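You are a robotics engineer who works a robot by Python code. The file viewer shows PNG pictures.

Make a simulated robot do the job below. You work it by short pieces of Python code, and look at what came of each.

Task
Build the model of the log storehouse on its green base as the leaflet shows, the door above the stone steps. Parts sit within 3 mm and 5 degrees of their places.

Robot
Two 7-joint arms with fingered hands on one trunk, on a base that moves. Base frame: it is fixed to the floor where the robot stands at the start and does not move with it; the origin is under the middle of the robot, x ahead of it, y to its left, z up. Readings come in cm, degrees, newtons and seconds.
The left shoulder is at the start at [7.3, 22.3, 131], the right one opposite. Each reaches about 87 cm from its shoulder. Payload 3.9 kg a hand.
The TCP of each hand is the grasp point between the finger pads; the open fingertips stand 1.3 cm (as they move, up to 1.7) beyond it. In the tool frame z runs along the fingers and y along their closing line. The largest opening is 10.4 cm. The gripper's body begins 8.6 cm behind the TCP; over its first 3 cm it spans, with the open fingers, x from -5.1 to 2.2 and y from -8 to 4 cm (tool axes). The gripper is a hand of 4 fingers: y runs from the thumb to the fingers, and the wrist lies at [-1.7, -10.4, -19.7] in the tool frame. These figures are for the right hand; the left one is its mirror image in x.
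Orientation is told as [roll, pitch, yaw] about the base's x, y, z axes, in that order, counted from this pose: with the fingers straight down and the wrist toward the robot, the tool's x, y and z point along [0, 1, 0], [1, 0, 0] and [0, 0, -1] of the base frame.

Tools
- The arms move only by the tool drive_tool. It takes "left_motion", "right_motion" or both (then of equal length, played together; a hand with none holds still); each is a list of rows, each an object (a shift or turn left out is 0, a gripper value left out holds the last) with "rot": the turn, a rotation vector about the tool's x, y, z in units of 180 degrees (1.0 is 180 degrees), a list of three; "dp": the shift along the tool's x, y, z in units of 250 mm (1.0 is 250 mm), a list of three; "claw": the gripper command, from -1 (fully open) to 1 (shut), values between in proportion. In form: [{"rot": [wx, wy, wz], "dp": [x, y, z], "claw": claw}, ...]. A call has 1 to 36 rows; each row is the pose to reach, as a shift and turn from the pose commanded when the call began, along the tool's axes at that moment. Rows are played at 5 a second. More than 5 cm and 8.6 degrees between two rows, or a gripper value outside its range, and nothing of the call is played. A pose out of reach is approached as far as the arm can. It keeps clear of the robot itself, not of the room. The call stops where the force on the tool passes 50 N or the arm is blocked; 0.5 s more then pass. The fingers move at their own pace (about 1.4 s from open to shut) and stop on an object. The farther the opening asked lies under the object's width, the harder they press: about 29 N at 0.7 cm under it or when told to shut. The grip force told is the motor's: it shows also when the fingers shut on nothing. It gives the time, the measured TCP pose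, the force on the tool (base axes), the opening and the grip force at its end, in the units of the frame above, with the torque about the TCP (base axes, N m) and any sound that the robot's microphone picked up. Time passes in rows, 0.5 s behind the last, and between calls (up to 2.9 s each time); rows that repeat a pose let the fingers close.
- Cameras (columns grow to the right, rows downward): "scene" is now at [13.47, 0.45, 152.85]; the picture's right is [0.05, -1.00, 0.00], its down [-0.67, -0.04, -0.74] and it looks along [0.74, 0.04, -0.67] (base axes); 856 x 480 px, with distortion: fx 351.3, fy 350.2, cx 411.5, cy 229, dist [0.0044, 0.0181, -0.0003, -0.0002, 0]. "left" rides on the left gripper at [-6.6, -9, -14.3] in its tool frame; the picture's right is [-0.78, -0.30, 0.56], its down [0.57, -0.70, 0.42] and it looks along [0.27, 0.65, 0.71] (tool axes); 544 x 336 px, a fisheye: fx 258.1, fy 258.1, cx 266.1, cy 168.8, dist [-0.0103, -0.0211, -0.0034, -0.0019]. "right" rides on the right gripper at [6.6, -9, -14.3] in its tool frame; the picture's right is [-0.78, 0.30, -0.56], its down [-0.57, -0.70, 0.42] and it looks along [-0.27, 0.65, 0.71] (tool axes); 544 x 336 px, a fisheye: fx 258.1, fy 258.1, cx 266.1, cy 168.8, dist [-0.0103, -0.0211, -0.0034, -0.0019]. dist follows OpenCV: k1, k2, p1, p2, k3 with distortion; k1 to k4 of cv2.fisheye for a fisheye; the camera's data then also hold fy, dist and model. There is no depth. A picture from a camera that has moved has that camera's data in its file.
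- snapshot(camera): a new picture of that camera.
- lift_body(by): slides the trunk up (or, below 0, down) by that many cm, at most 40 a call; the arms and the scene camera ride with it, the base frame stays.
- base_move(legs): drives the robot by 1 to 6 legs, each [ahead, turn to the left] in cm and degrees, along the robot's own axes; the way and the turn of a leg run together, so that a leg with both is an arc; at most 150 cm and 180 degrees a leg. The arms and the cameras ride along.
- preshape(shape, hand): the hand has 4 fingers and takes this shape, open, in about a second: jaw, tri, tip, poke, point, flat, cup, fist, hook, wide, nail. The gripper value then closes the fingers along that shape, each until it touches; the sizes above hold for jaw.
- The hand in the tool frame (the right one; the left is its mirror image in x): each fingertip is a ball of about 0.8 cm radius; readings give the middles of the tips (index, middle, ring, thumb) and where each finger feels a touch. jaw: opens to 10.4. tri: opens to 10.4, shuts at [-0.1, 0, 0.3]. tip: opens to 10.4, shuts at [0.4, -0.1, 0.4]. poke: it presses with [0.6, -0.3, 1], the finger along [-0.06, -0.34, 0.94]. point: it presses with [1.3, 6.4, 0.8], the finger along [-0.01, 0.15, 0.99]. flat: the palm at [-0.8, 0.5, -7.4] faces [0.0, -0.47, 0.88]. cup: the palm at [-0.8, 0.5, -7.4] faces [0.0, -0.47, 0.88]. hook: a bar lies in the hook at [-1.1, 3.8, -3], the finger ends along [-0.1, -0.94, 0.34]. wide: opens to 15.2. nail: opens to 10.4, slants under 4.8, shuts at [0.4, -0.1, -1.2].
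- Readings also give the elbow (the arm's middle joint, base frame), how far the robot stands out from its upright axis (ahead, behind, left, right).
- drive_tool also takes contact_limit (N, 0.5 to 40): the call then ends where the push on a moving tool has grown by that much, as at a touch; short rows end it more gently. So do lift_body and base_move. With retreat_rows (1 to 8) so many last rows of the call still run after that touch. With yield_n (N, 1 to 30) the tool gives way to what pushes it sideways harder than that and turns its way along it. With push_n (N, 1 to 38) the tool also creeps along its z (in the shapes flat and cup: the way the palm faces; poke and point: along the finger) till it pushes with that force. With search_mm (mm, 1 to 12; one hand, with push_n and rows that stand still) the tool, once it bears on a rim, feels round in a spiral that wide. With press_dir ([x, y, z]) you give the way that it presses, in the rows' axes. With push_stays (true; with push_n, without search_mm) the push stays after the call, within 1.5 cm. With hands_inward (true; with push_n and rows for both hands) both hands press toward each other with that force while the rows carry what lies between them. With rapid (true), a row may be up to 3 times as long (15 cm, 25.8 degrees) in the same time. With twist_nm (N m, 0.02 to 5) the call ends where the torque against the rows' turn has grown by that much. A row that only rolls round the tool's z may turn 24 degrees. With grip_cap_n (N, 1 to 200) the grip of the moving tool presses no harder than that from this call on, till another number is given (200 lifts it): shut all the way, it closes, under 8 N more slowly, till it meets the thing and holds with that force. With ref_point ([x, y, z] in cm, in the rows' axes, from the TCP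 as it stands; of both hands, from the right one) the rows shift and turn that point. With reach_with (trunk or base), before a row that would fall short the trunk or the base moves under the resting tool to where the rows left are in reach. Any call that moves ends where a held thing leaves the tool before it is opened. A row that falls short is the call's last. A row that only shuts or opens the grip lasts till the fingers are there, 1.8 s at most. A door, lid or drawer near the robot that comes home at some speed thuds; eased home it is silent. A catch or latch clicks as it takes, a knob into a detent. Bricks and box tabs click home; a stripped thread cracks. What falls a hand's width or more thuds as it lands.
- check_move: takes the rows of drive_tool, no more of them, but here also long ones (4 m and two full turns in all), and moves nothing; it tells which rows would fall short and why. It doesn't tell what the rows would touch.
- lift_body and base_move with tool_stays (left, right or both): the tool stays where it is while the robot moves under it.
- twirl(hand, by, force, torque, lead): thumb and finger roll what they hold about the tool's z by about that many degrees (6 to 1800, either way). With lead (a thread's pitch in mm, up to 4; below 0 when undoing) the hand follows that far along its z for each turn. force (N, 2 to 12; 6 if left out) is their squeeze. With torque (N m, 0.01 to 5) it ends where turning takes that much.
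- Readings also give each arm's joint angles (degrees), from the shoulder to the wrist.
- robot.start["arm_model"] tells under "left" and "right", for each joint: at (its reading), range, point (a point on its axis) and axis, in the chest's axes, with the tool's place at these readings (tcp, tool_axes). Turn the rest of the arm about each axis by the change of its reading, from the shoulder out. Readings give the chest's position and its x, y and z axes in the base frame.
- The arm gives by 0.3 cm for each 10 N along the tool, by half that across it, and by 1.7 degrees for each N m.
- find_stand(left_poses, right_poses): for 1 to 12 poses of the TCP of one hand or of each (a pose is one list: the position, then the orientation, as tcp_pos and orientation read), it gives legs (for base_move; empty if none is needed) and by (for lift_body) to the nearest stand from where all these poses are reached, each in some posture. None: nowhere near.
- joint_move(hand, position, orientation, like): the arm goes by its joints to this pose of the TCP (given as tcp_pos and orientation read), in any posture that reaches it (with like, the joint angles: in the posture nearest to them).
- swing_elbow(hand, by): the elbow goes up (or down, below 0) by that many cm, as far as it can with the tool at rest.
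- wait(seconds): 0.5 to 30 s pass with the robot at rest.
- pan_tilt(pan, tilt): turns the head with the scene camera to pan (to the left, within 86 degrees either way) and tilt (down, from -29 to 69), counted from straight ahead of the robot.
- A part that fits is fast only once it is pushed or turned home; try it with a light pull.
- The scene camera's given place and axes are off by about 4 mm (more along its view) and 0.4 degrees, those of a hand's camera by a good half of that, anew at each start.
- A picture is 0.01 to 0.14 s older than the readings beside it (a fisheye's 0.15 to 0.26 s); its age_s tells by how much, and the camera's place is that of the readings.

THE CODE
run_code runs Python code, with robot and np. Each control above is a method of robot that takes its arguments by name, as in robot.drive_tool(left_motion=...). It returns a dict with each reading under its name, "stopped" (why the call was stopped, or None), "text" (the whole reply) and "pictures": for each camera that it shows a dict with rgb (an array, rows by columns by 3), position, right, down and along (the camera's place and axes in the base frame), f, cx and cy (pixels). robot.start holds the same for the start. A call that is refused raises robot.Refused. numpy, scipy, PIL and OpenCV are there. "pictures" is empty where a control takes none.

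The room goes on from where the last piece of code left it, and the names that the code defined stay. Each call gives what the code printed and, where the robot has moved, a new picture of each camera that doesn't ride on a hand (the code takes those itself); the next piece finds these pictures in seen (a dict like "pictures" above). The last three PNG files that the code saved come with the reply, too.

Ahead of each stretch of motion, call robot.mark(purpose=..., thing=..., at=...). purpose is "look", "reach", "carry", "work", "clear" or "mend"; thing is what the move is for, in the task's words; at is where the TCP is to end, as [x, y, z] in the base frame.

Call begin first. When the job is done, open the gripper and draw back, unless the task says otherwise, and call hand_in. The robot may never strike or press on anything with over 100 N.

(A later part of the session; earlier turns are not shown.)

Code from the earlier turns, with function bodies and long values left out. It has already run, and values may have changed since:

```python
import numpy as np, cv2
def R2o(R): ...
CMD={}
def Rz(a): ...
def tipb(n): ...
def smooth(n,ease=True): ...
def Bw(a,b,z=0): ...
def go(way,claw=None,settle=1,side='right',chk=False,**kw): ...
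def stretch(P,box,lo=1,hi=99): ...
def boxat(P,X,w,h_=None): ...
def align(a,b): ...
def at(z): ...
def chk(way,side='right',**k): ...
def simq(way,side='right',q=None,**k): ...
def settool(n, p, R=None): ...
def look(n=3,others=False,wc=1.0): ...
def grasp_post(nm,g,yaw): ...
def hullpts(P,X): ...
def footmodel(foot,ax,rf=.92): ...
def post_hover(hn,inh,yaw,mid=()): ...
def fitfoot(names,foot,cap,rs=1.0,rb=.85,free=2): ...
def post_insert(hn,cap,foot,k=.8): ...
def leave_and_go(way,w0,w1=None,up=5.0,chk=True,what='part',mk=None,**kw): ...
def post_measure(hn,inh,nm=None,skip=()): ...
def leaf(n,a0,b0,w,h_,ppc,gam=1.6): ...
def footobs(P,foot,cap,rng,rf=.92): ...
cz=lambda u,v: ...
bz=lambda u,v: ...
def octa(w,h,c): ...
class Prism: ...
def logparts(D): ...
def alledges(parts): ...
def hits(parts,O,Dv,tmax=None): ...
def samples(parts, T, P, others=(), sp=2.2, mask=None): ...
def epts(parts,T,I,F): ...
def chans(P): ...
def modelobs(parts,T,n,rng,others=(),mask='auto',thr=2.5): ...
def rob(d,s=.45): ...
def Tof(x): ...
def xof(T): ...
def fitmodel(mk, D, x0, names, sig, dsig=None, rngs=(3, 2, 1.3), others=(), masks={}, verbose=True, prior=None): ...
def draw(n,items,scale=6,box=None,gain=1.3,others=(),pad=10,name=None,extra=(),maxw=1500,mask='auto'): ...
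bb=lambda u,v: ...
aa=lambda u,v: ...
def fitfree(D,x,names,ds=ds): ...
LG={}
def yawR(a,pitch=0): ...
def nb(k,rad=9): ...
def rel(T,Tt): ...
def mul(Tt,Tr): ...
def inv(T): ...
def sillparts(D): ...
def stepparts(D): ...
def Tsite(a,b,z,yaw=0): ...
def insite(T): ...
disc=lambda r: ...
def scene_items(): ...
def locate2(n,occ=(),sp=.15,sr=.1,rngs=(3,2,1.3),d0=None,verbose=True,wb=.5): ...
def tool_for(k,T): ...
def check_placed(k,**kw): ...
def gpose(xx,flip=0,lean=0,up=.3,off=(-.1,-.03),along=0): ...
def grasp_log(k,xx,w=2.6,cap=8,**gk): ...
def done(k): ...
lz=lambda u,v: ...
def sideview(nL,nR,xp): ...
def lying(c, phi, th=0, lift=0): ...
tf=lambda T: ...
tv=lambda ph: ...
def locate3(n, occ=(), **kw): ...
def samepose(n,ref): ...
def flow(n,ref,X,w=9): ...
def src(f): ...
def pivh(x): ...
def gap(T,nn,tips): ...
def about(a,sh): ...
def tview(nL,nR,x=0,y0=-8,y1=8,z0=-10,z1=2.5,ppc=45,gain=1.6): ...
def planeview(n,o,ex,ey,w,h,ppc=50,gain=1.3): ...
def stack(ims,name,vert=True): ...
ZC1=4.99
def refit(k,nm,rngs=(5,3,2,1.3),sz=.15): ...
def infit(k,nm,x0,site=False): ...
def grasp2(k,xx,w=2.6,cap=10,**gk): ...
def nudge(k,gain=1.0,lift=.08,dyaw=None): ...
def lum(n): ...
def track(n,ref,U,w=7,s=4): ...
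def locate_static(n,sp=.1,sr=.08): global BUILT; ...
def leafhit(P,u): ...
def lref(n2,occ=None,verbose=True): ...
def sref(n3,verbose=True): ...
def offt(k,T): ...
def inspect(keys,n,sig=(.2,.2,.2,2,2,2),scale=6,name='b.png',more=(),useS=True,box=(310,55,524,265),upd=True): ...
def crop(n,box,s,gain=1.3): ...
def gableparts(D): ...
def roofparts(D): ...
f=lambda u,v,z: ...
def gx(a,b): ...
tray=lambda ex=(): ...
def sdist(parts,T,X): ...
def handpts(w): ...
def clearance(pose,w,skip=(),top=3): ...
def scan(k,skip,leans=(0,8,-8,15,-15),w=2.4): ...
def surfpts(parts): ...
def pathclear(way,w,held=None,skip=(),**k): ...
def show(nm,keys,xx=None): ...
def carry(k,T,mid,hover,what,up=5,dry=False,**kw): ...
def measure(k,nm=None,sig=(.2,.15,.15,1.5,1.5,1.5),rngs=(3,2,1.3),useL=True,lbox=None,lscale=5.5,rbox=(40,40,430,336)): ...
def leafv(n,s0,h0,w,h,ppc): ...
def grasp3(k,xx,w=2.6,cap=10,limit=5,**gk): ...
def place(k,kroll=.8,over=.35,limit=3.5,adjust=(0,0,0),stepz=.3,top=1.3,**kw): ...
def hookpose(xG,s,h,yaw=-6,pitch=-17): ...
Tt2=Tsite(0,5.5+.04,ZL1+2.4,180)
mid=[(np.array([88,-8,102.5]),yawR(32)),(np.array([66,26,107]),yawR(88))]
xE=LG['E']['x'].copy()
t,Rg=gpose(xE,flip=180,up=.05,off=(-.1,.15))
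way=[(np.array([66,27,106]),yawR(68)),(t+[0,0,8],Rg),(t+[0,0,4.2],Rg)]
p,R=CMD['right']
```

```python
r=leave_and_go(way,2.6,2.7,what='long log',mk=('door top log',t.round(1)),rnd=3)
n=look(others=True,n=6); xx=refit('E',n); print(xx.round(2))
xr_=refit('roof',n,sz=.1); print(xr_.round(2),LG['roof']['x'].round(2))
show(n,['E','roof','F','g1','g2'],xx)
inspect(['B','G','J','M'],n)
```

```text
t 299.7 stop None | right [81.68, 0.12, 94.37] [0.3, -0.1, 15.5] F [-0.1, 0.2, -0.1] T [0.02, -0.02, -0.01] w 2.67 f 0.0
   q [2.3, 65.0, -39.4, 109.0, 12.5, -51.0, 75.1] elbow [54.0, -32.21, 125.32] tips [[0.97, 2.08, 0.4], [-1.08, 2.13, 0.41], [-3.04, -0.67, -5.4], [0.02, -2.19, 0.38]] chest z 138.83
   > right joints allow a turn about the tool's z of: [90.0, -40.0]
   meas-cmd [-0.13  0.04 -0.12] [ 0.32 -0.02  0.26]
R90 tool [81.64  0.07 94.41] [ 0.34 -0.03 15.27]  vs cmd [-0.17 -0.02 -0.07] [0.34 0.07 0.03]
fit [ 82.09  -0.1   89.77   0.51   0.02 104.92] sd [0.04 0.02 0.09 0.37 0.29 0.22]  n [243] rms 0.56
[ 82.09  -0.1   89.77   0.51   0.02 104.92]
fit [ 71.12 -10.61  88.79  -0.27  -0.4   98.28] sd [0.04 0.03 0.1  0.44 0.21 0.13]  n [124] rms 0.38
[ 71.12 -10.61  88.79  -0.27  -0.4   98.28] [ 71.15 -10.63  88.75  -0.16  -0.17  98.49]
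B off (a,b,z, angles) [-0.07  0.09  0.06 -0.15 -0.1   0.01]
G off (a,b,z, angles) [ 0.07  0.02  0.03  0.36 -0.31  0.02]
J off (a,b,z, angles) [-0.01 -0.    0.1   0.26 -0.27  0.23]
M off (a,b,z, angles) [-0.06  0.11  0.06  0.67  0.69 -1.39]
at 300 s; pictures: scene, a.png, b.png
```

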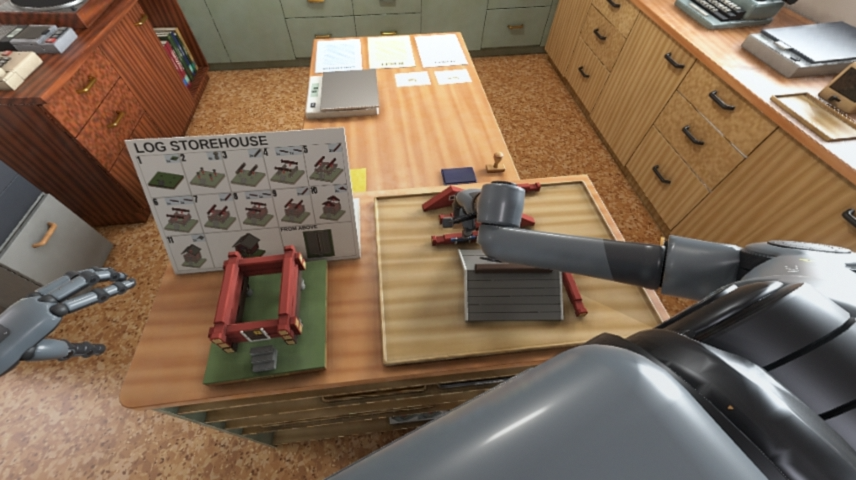

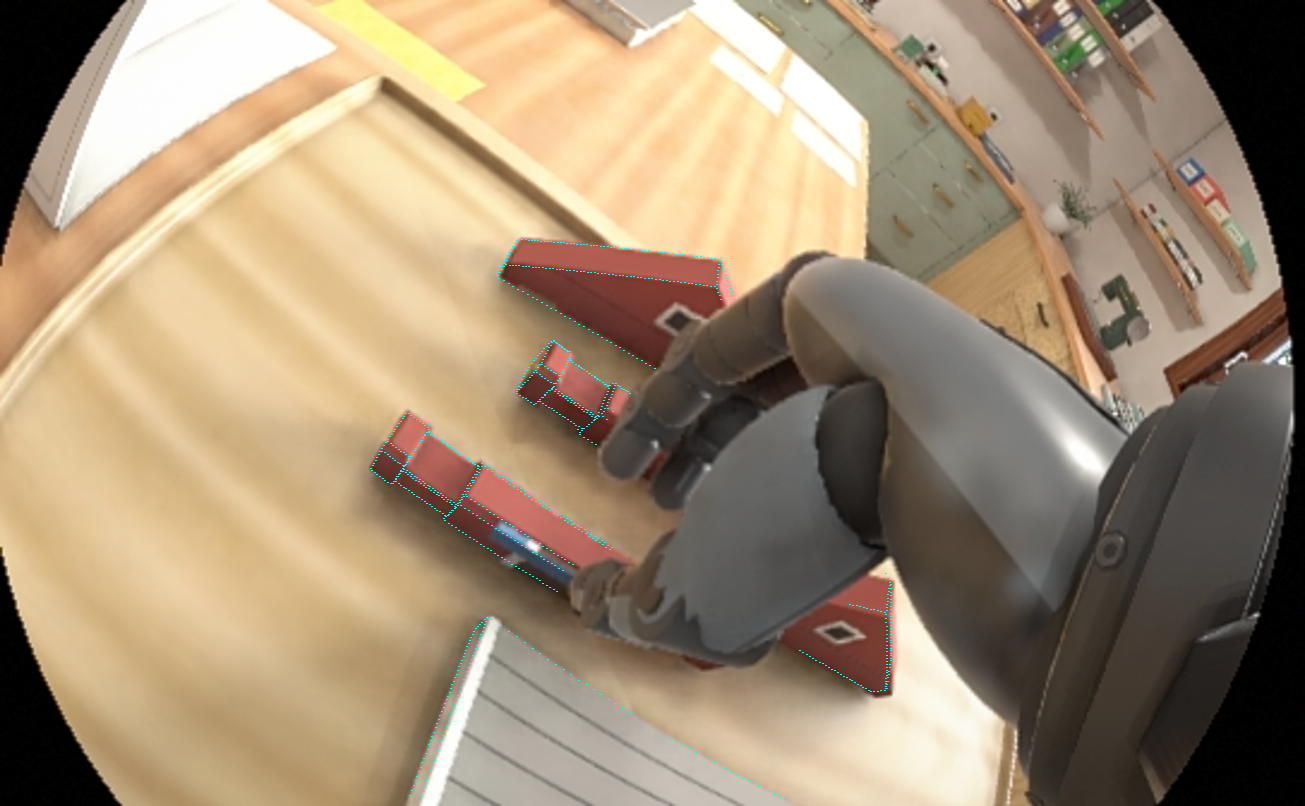

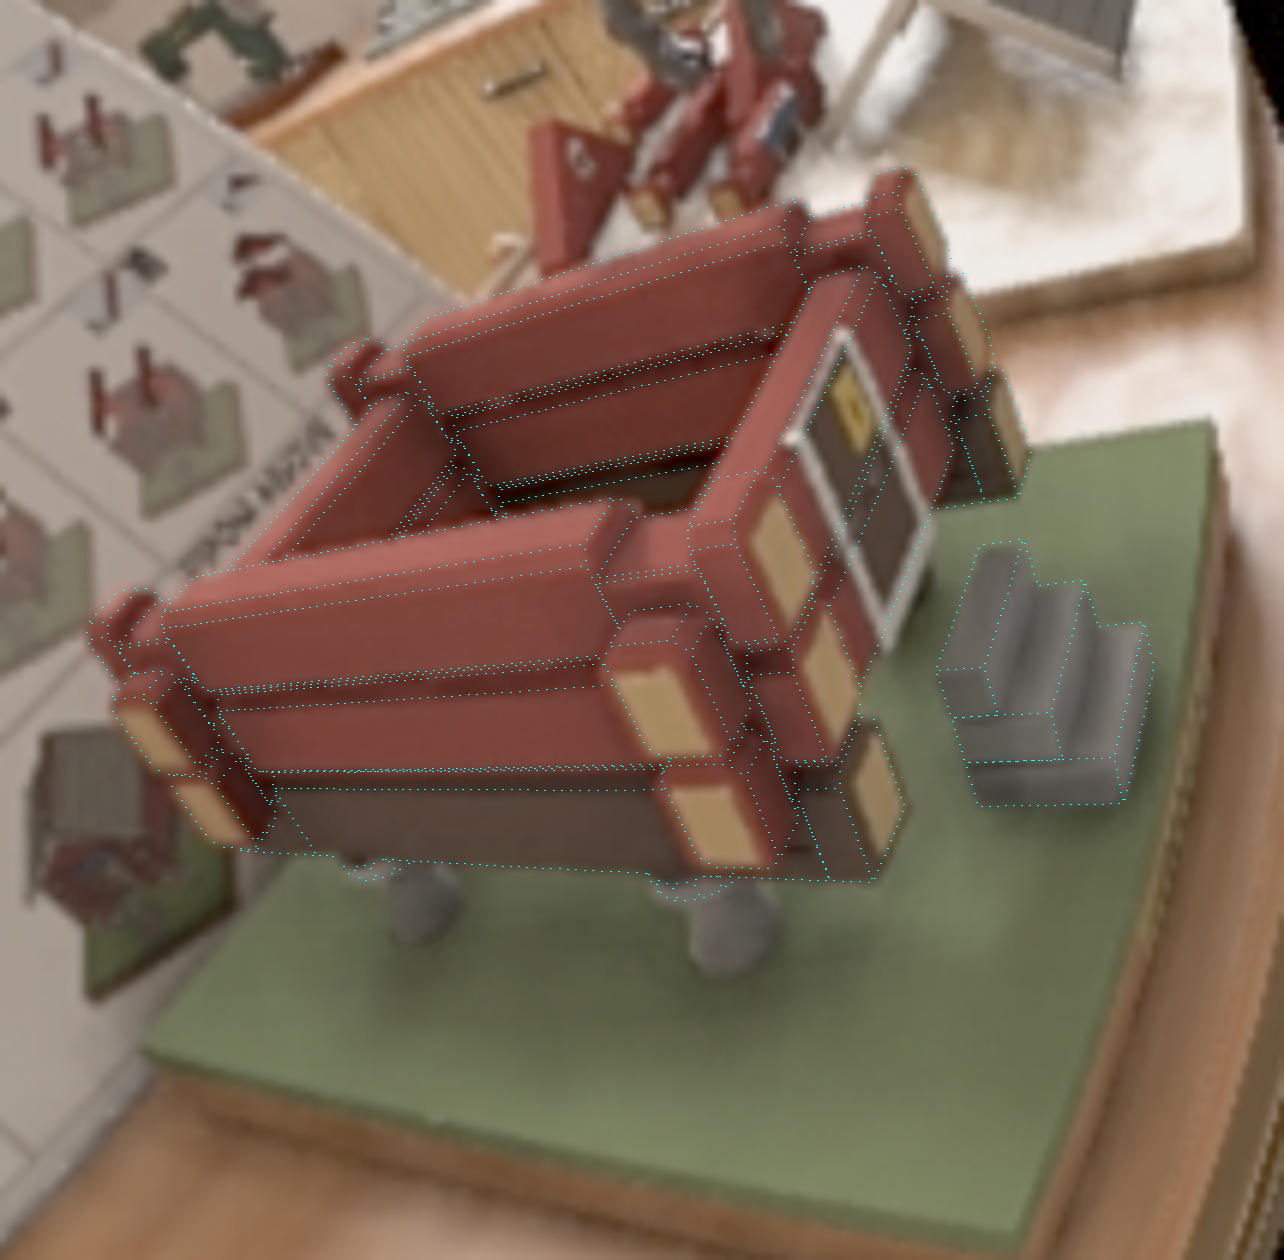

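```python
stack([crop(n,(140,160,320,290),7,1.5)],'a.png')
LG['roof']['x']=(LG['roof']['x']+xr_)/2; LG['roof']['x'][3:5]=0
xx[3:5]=0
for w_ in (2.6,2.8):
    t,Rg=gpose(xx,flip=180,up=.03,off=(-.1,.15)); print(t.round(2),clearance((t,Rg),w_,skip=('E',)))
```

```text
[81.92 -0.05 90.15] [(0.39, 'roof', 'thumb'), (0.98, 'F', 'index'), (2.17, 'g2', 'middle')]
[81.92 -0.05 90.15] [(0.3, 'roof', 'thumb'), (0.91, 'F', 'index'), (2.17, 'g2', 'middle')]
at 300 s; pictures: a.png
```

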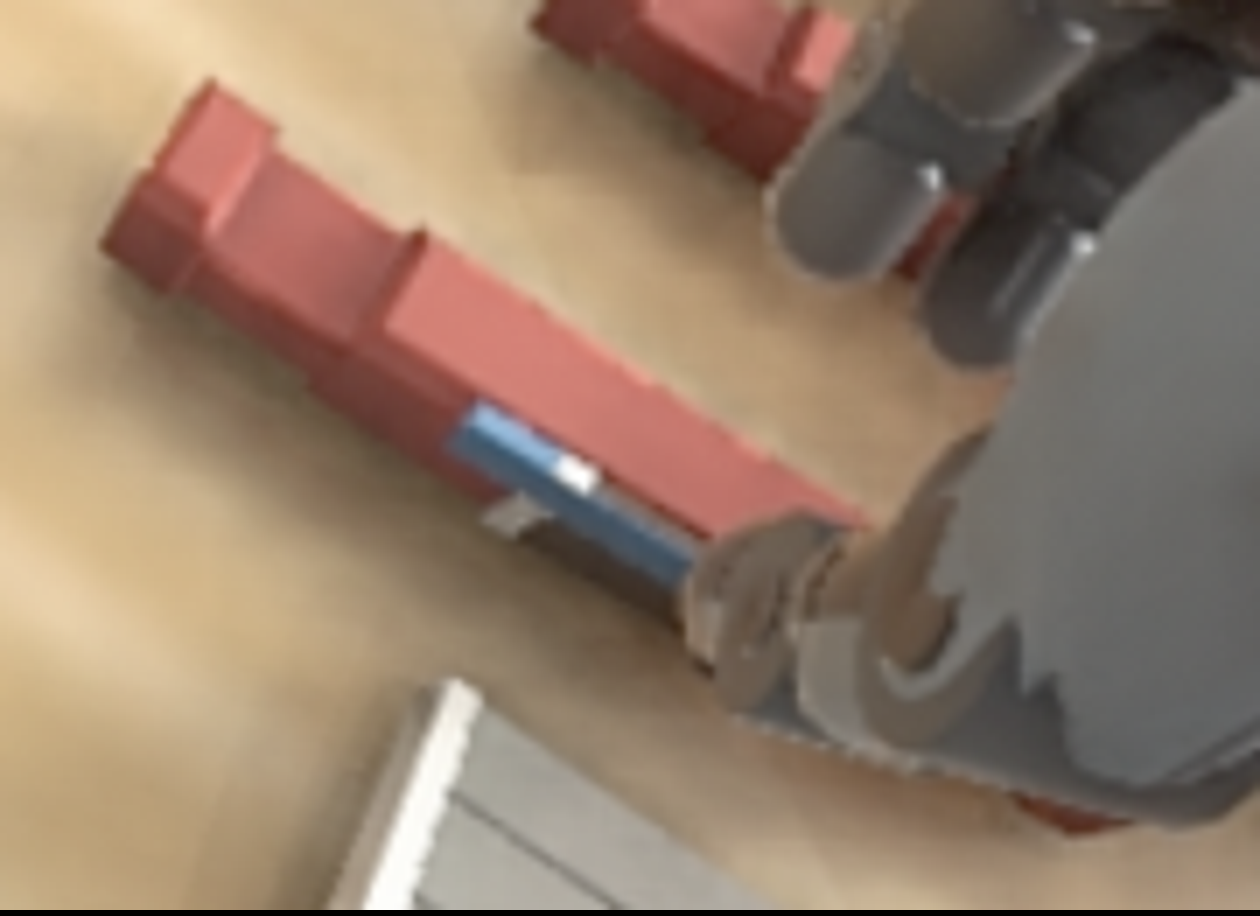

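```python
n=grasp2('E',xx,w=2.65,cap=10,flip=180,up=.03)
Tt=Tsite(-7,0.02,ZC1+4.8,90); pt,Rt=tool_for('E',Tt); print(pt,R2o(Rt))
```

```text
t 303.4 stop None | right [81.96, 0.07, 90.13] [-0.2, -0.1, 14.9] F [-0.9, -0.9, 0.6] T [0.01, 0.01, -0.01] w 1.26 f 10.0
   q [3.0, 59.1, -41.7, 101.0, 7.9, -47.8, 75.4] elbow [53.52, -30.79, 122.25] tips [[0.77, 1.37, 0.41], [-1.09, 1.35, 0.38], [-2.96, -0.8, -5.87], [-0.03, -1.65, 0.28]] chest z 138.83
   > left_mean force: [0.19, 0.08, 0.18]
   > right_mean force: [0.17, 0.01, 0.35]
   > right_touch: [[0.84, 0.9, 0.36], [-1.03, 0.77, 0.41], -, [0.01, -1.05, 0.33]]
   > right joints allow a turn about the tool's z of: [160.0, -50.0]
   meas-cmd [ 0.04  0.12 -0.02] [-0.17 -0.15 -0.02]
R91 tool [82.    0.05 90.09] [-0.25 -0.01 14.97]  vs cmd [ 0.09  0.09 -0.06] [-0.24 -0.07  0.05]
spread [0.   0.   0.   0.02 0.04 0.03]
fit [ 82.1    0.06  89.65   2.91   0.92 102.85] sd [0.02 0.01 0.03 0.39 0.28 0.21]  n [251] rms 0.44
in hand [-0.    0.14  0.48] [-177.1   -0.7    2.1]
[ 50.8652908   36.56629674 100.63734409] [ 0.56726959 -2.94782042 17.61114671]
at 303 s; pictures: scene, a.png
```

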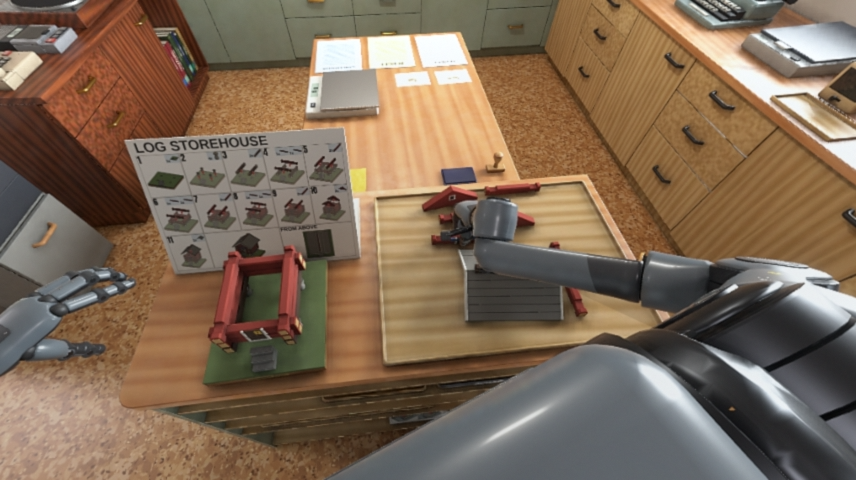

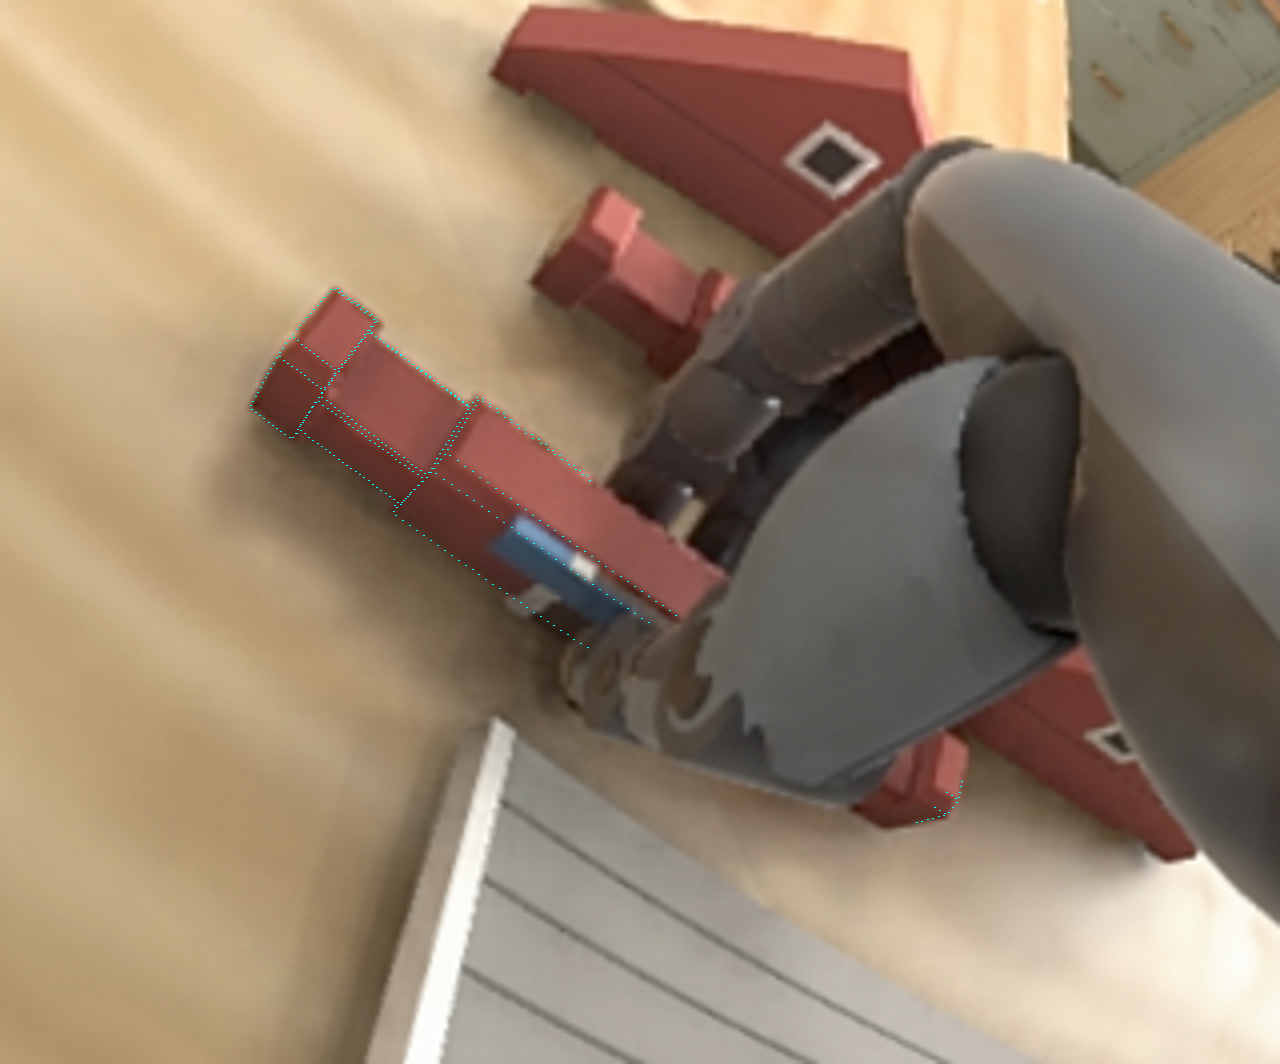

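```python
RE=n
mid=[(np.array([74,12,101.5]),yawR(16)),(np.array([56,30,106.5]),yawR(17))]
w_=carry('E',Tt,mid,1.9,'door top log',up=5,dry=True,step=4.4)
r=carry('E',Tt,mid,1.9,'door top log',up=5,step=4.4)
n=measure('E')
```

```text
clear [(0.9, 'B', 'held', '39/40'), (0.9, 'G', 'held', '39/40'), (1.2, 'roof', 'thumb', '0/40'), (1.7, 'F', 'index', '0/40'), (1.7, 'g2', 'held', '0/40')]
17 rows
clear [(0.9, 'B', 'held', '39/40'), (0.9, 'G', 'held', '39/40'), (1.2, 'roof', 'thumb', '0/40'), (1.7, 'F', 'index', '0/40'), (1.7, 'g2', 'held', '0/40')]
t 307.0 stop None | right [50.82, 36.74, 102.66] [0.6, -2.9, 17.5] F [0.6, -0.1, -0.9] T [-0.02, -0.01, 0.01] w 1.25 f 10.1
   q [36.5, 4.9, -73.7, 96.1, -4.4, -103.3, 95.6] elbow [51.89, -0.76, 115.83] tips [[0.77, 1.37, 0.41], [-1.09, 1.35, 0.38], [-3.05, -0.53, -6.53], [-0.03, -1.65, 0.28]] chest z 138.77
   > left_mean force: [-0.06, -0.02, -0.05]
   > right_mean force: [0.12, 0.21, 0.11]
   > right_touch: [[0.83, 0.89, 0.49], [-1.08, 0.73, 0.35], -, [-0.07, -0.99, 0.36]]
   > right joints allow a turn about the tool's z of: [20.0, -280.0]
   meas-cmd [-0.05  0.17  0.12] [ 0.02  0.06 -0.11]
R92 tool [ 50.78  36.63 102.49] [ 0.58 -2.96 17.45]  vs cmd [-0.09  0.07 -0.05] [ 0.01 -0.01 -0.16]
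coarse [-0.  -0.1 -0. ] R92 loc shift [ 0.02  0.04 -0.03] rot [-0.1   0.05 -0.02] sd [0.02 0.02 0.02] n 51 962 rms 0.38
fit [ 50.92  36.57 102.18   0.45  -0.51 106.83] sd [0.01 0.01 0.01 0.37 0.12 0.12]  n [219, 189] rms 0.46
in hand [-0.02  0.07  0.36] | off (a,b,z,ang) [-0.11 -0.02  2.01  0.45 -0.51  1.33] | right cam only [-0.1  -0.02  1.95  0.87 -0.35  0.96]
at 307 s; pictures: scene, a.png, b.png
```

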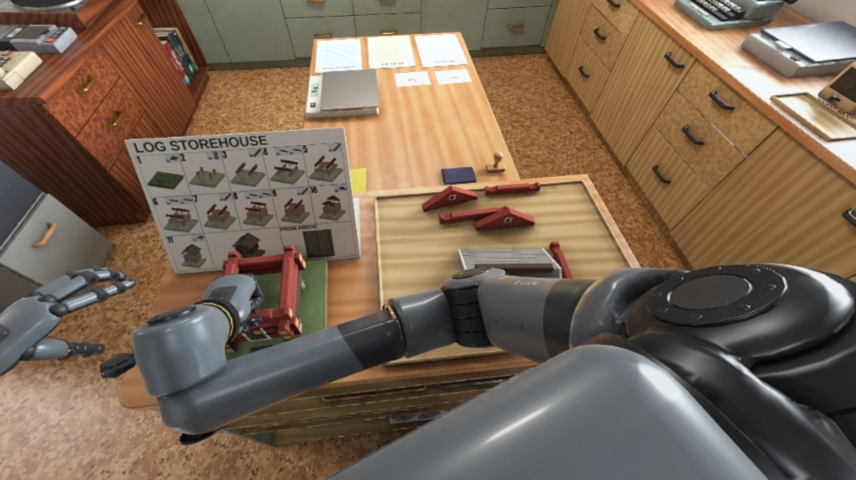

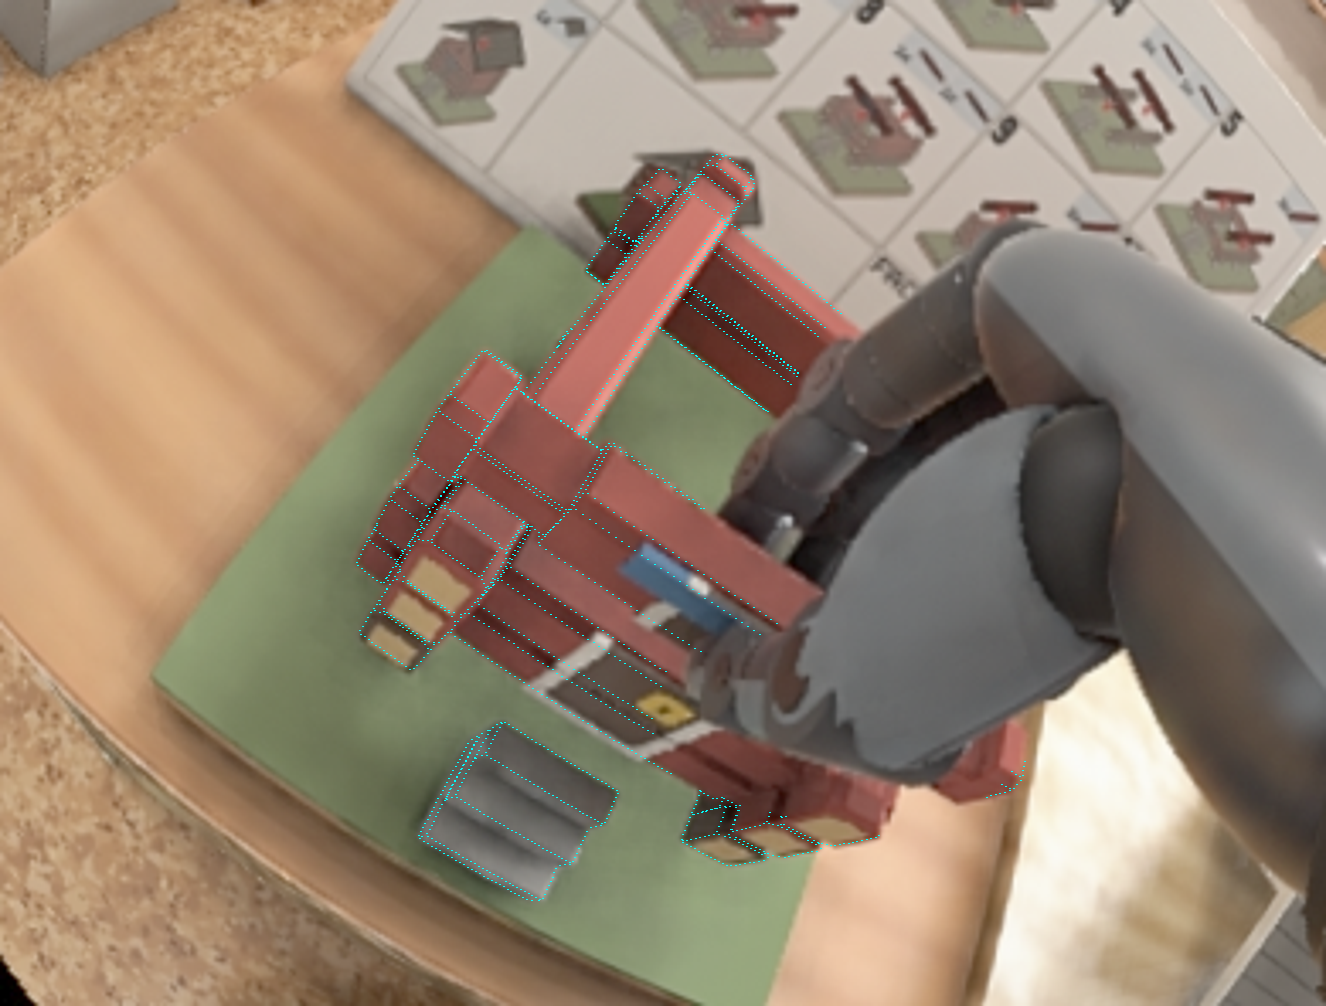

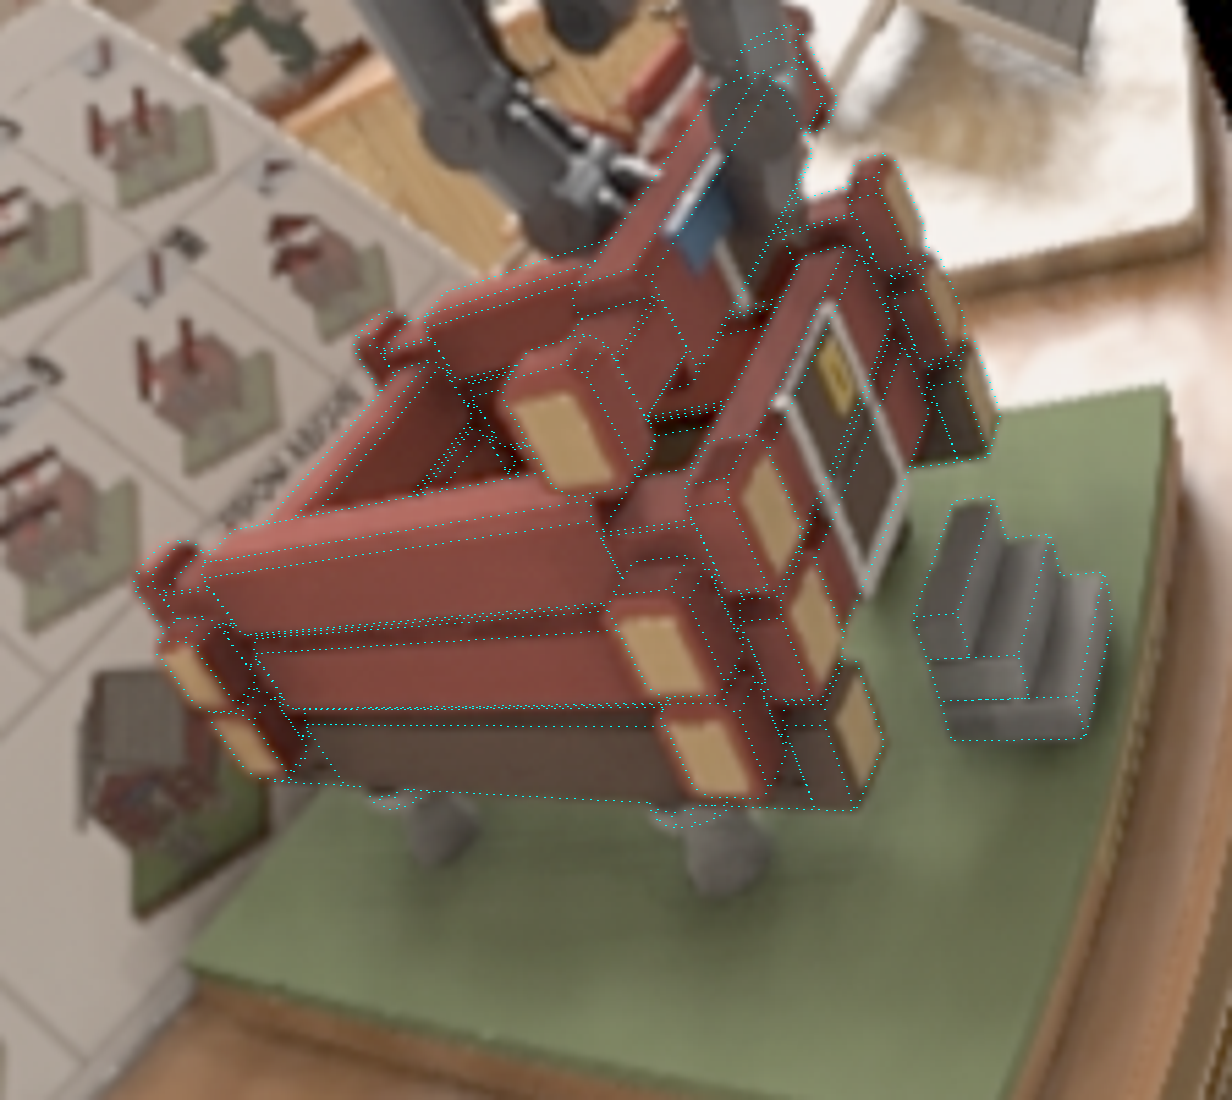

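```python
r=place('E')
n=check_placed('E')
```

```text
t 309.3 stop stopped in row 9 (right hand): the force on the tool changed by as much as was asked; the commanded pose now lies on the row's line, as far along as the tool got | right [50.88, 36.67, 100.62] [0.0, -3.4, 16.5] F [0.6, -0.1, 0.3] T [0.0, 0.01, 0.01] w 1.25 f 10.3
   q [36.2, 4.5, -75.4, 93.0, -4.7, -101.8, 97.8] elbow [51.73, -1.02, 115.95] tips [[0.77, 1.37, 0.41], [-1.09, 1.35, 0.38], [-3.05, -0.53, -6.53], [-0.05, -1.58, 0.32]] chest z 138.85
   > right_touch: [[0.83, 0.95, 0.42], [-1.13, 0.82, 0.43], -, [-0.11, -0.92, 0.3]]
   > right joints allow a turn about the tool's z of: [20.0, -270.0]
   > stopped in row 9 (right hand): the force on the tool changed by as much as was asked; the commanded pose now lies on the row's line, as far along as the tool got
   meas-cmd [-0.05  0.06  0.44] [ 0.06 -0.15  0.37]
   (synced)
R93 tool [ 50.81  36.59 100.65] [-0.02 -3.27 16.49]  vs cmd [-0.07 -0.08  0.03] [-0.06  0.12 -0.02]
coarse [-0.  -0.  -0.1] R93 loc shift [0.02 0.01 0.08] rot [-0.06  0.08 -0.02] sd [0.02 0.02 0.02] n 58 943 rms 0.36
fit [ 51.    36.54 100.23   1.73  -0.56 106.09] sd [0.02 0.01 0.02 0.42 0.18 0.14]  n [213, 150] rms 0.51
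in hand [-0.12  0.1   0.37] | off (a,b,z,ang) [-0.05 -0.07  0.06  1.73 -0.56  0.59] | right cam only [-0.04 -0.08  0.04  1.85 -0.29  0.41]
at 309 s; pictures: scene, a.png, b.png
```

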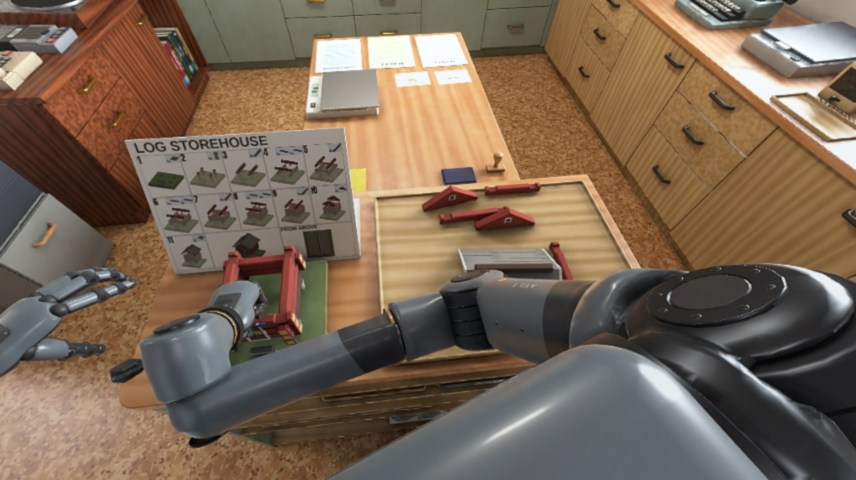

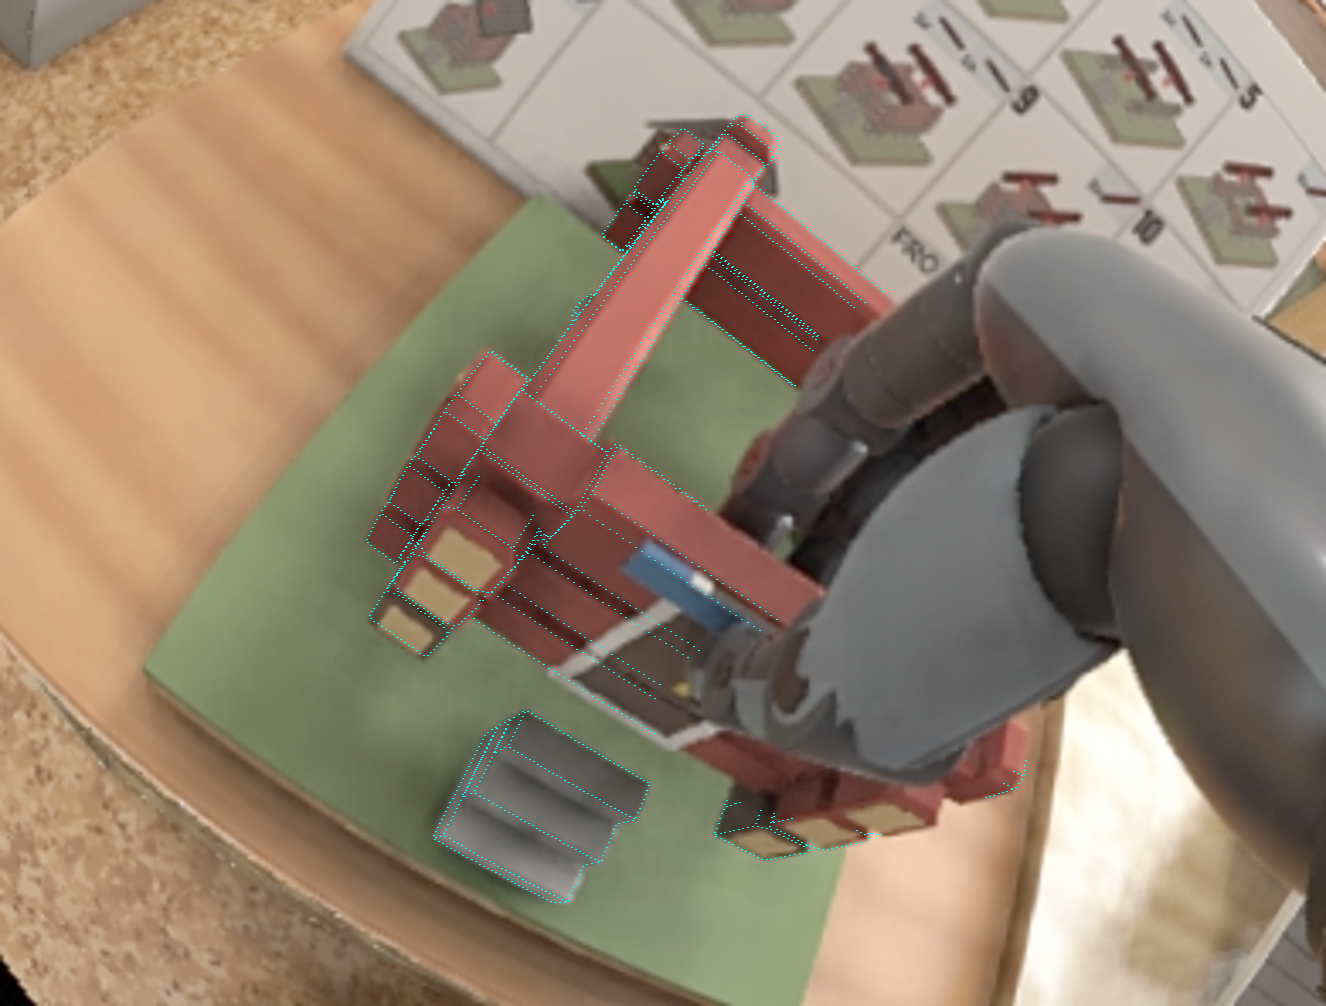

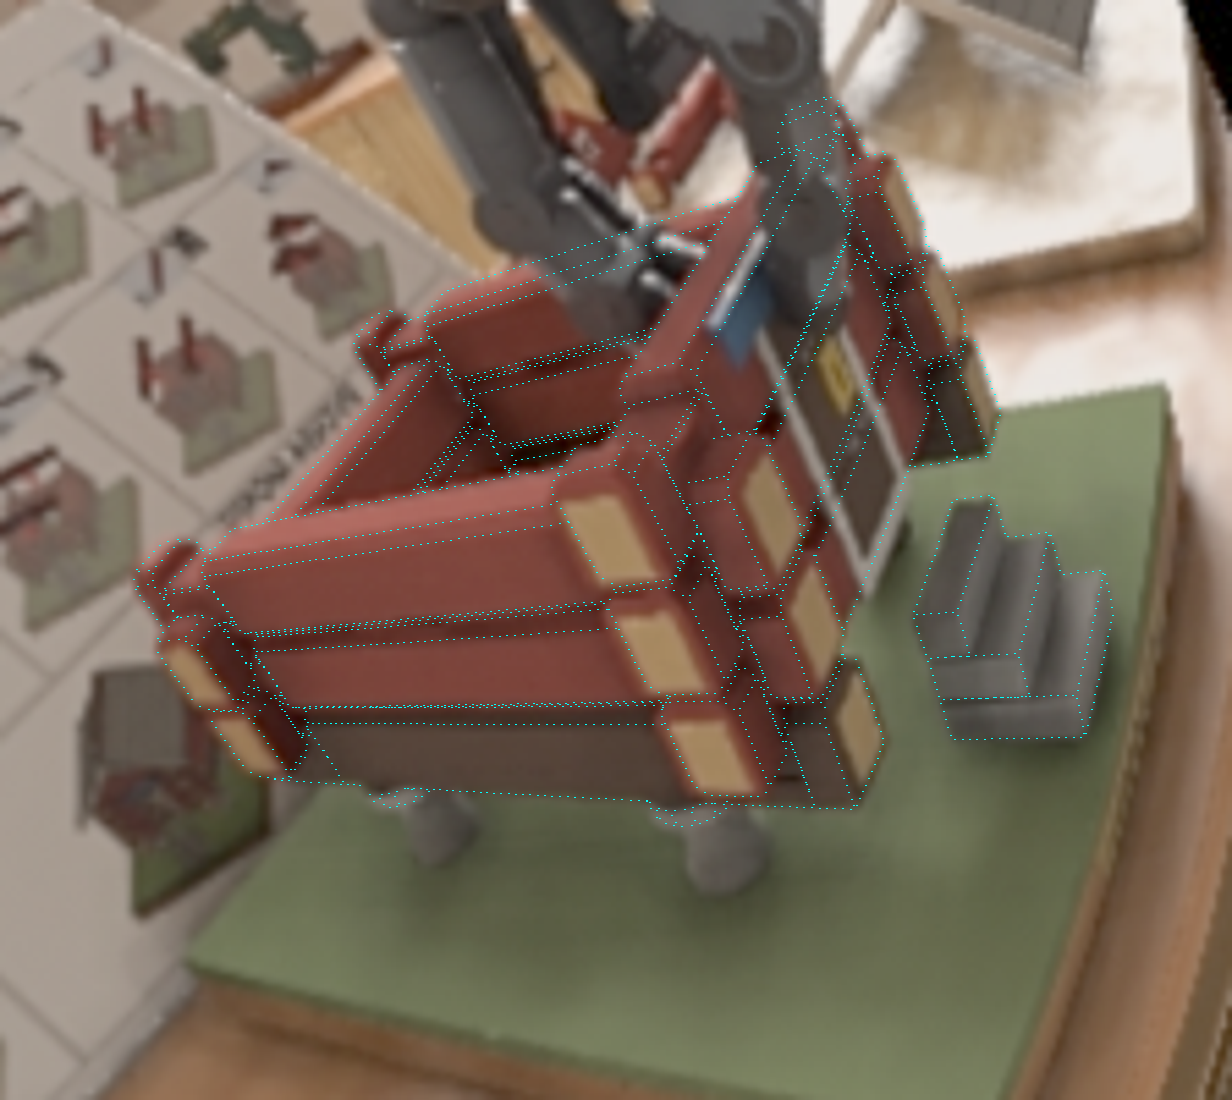

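```python
done('E')
xH=LG['H']['x']; TH=Tof(xH); print(xH.round(2))
o=TH[0]+TH[1]@[14,-5,0]; o[2]=89.5
ims=[planeview(nm_,o,-TH[1][:,0],TH[1][:,1],30,9,ppc=45) for nm_ in ('R83','R85','R86')]
stack(ims,'a.png')
stack([crop('R91',(210,60,350,150),9,1.6),crop('R91',(330,220,420,300),9,1.6)],'b.png')
```

```text
[100.17 -12.64  89.46   0.     0.   103.92]
at 309 s; pictures: a.png, b.png
```

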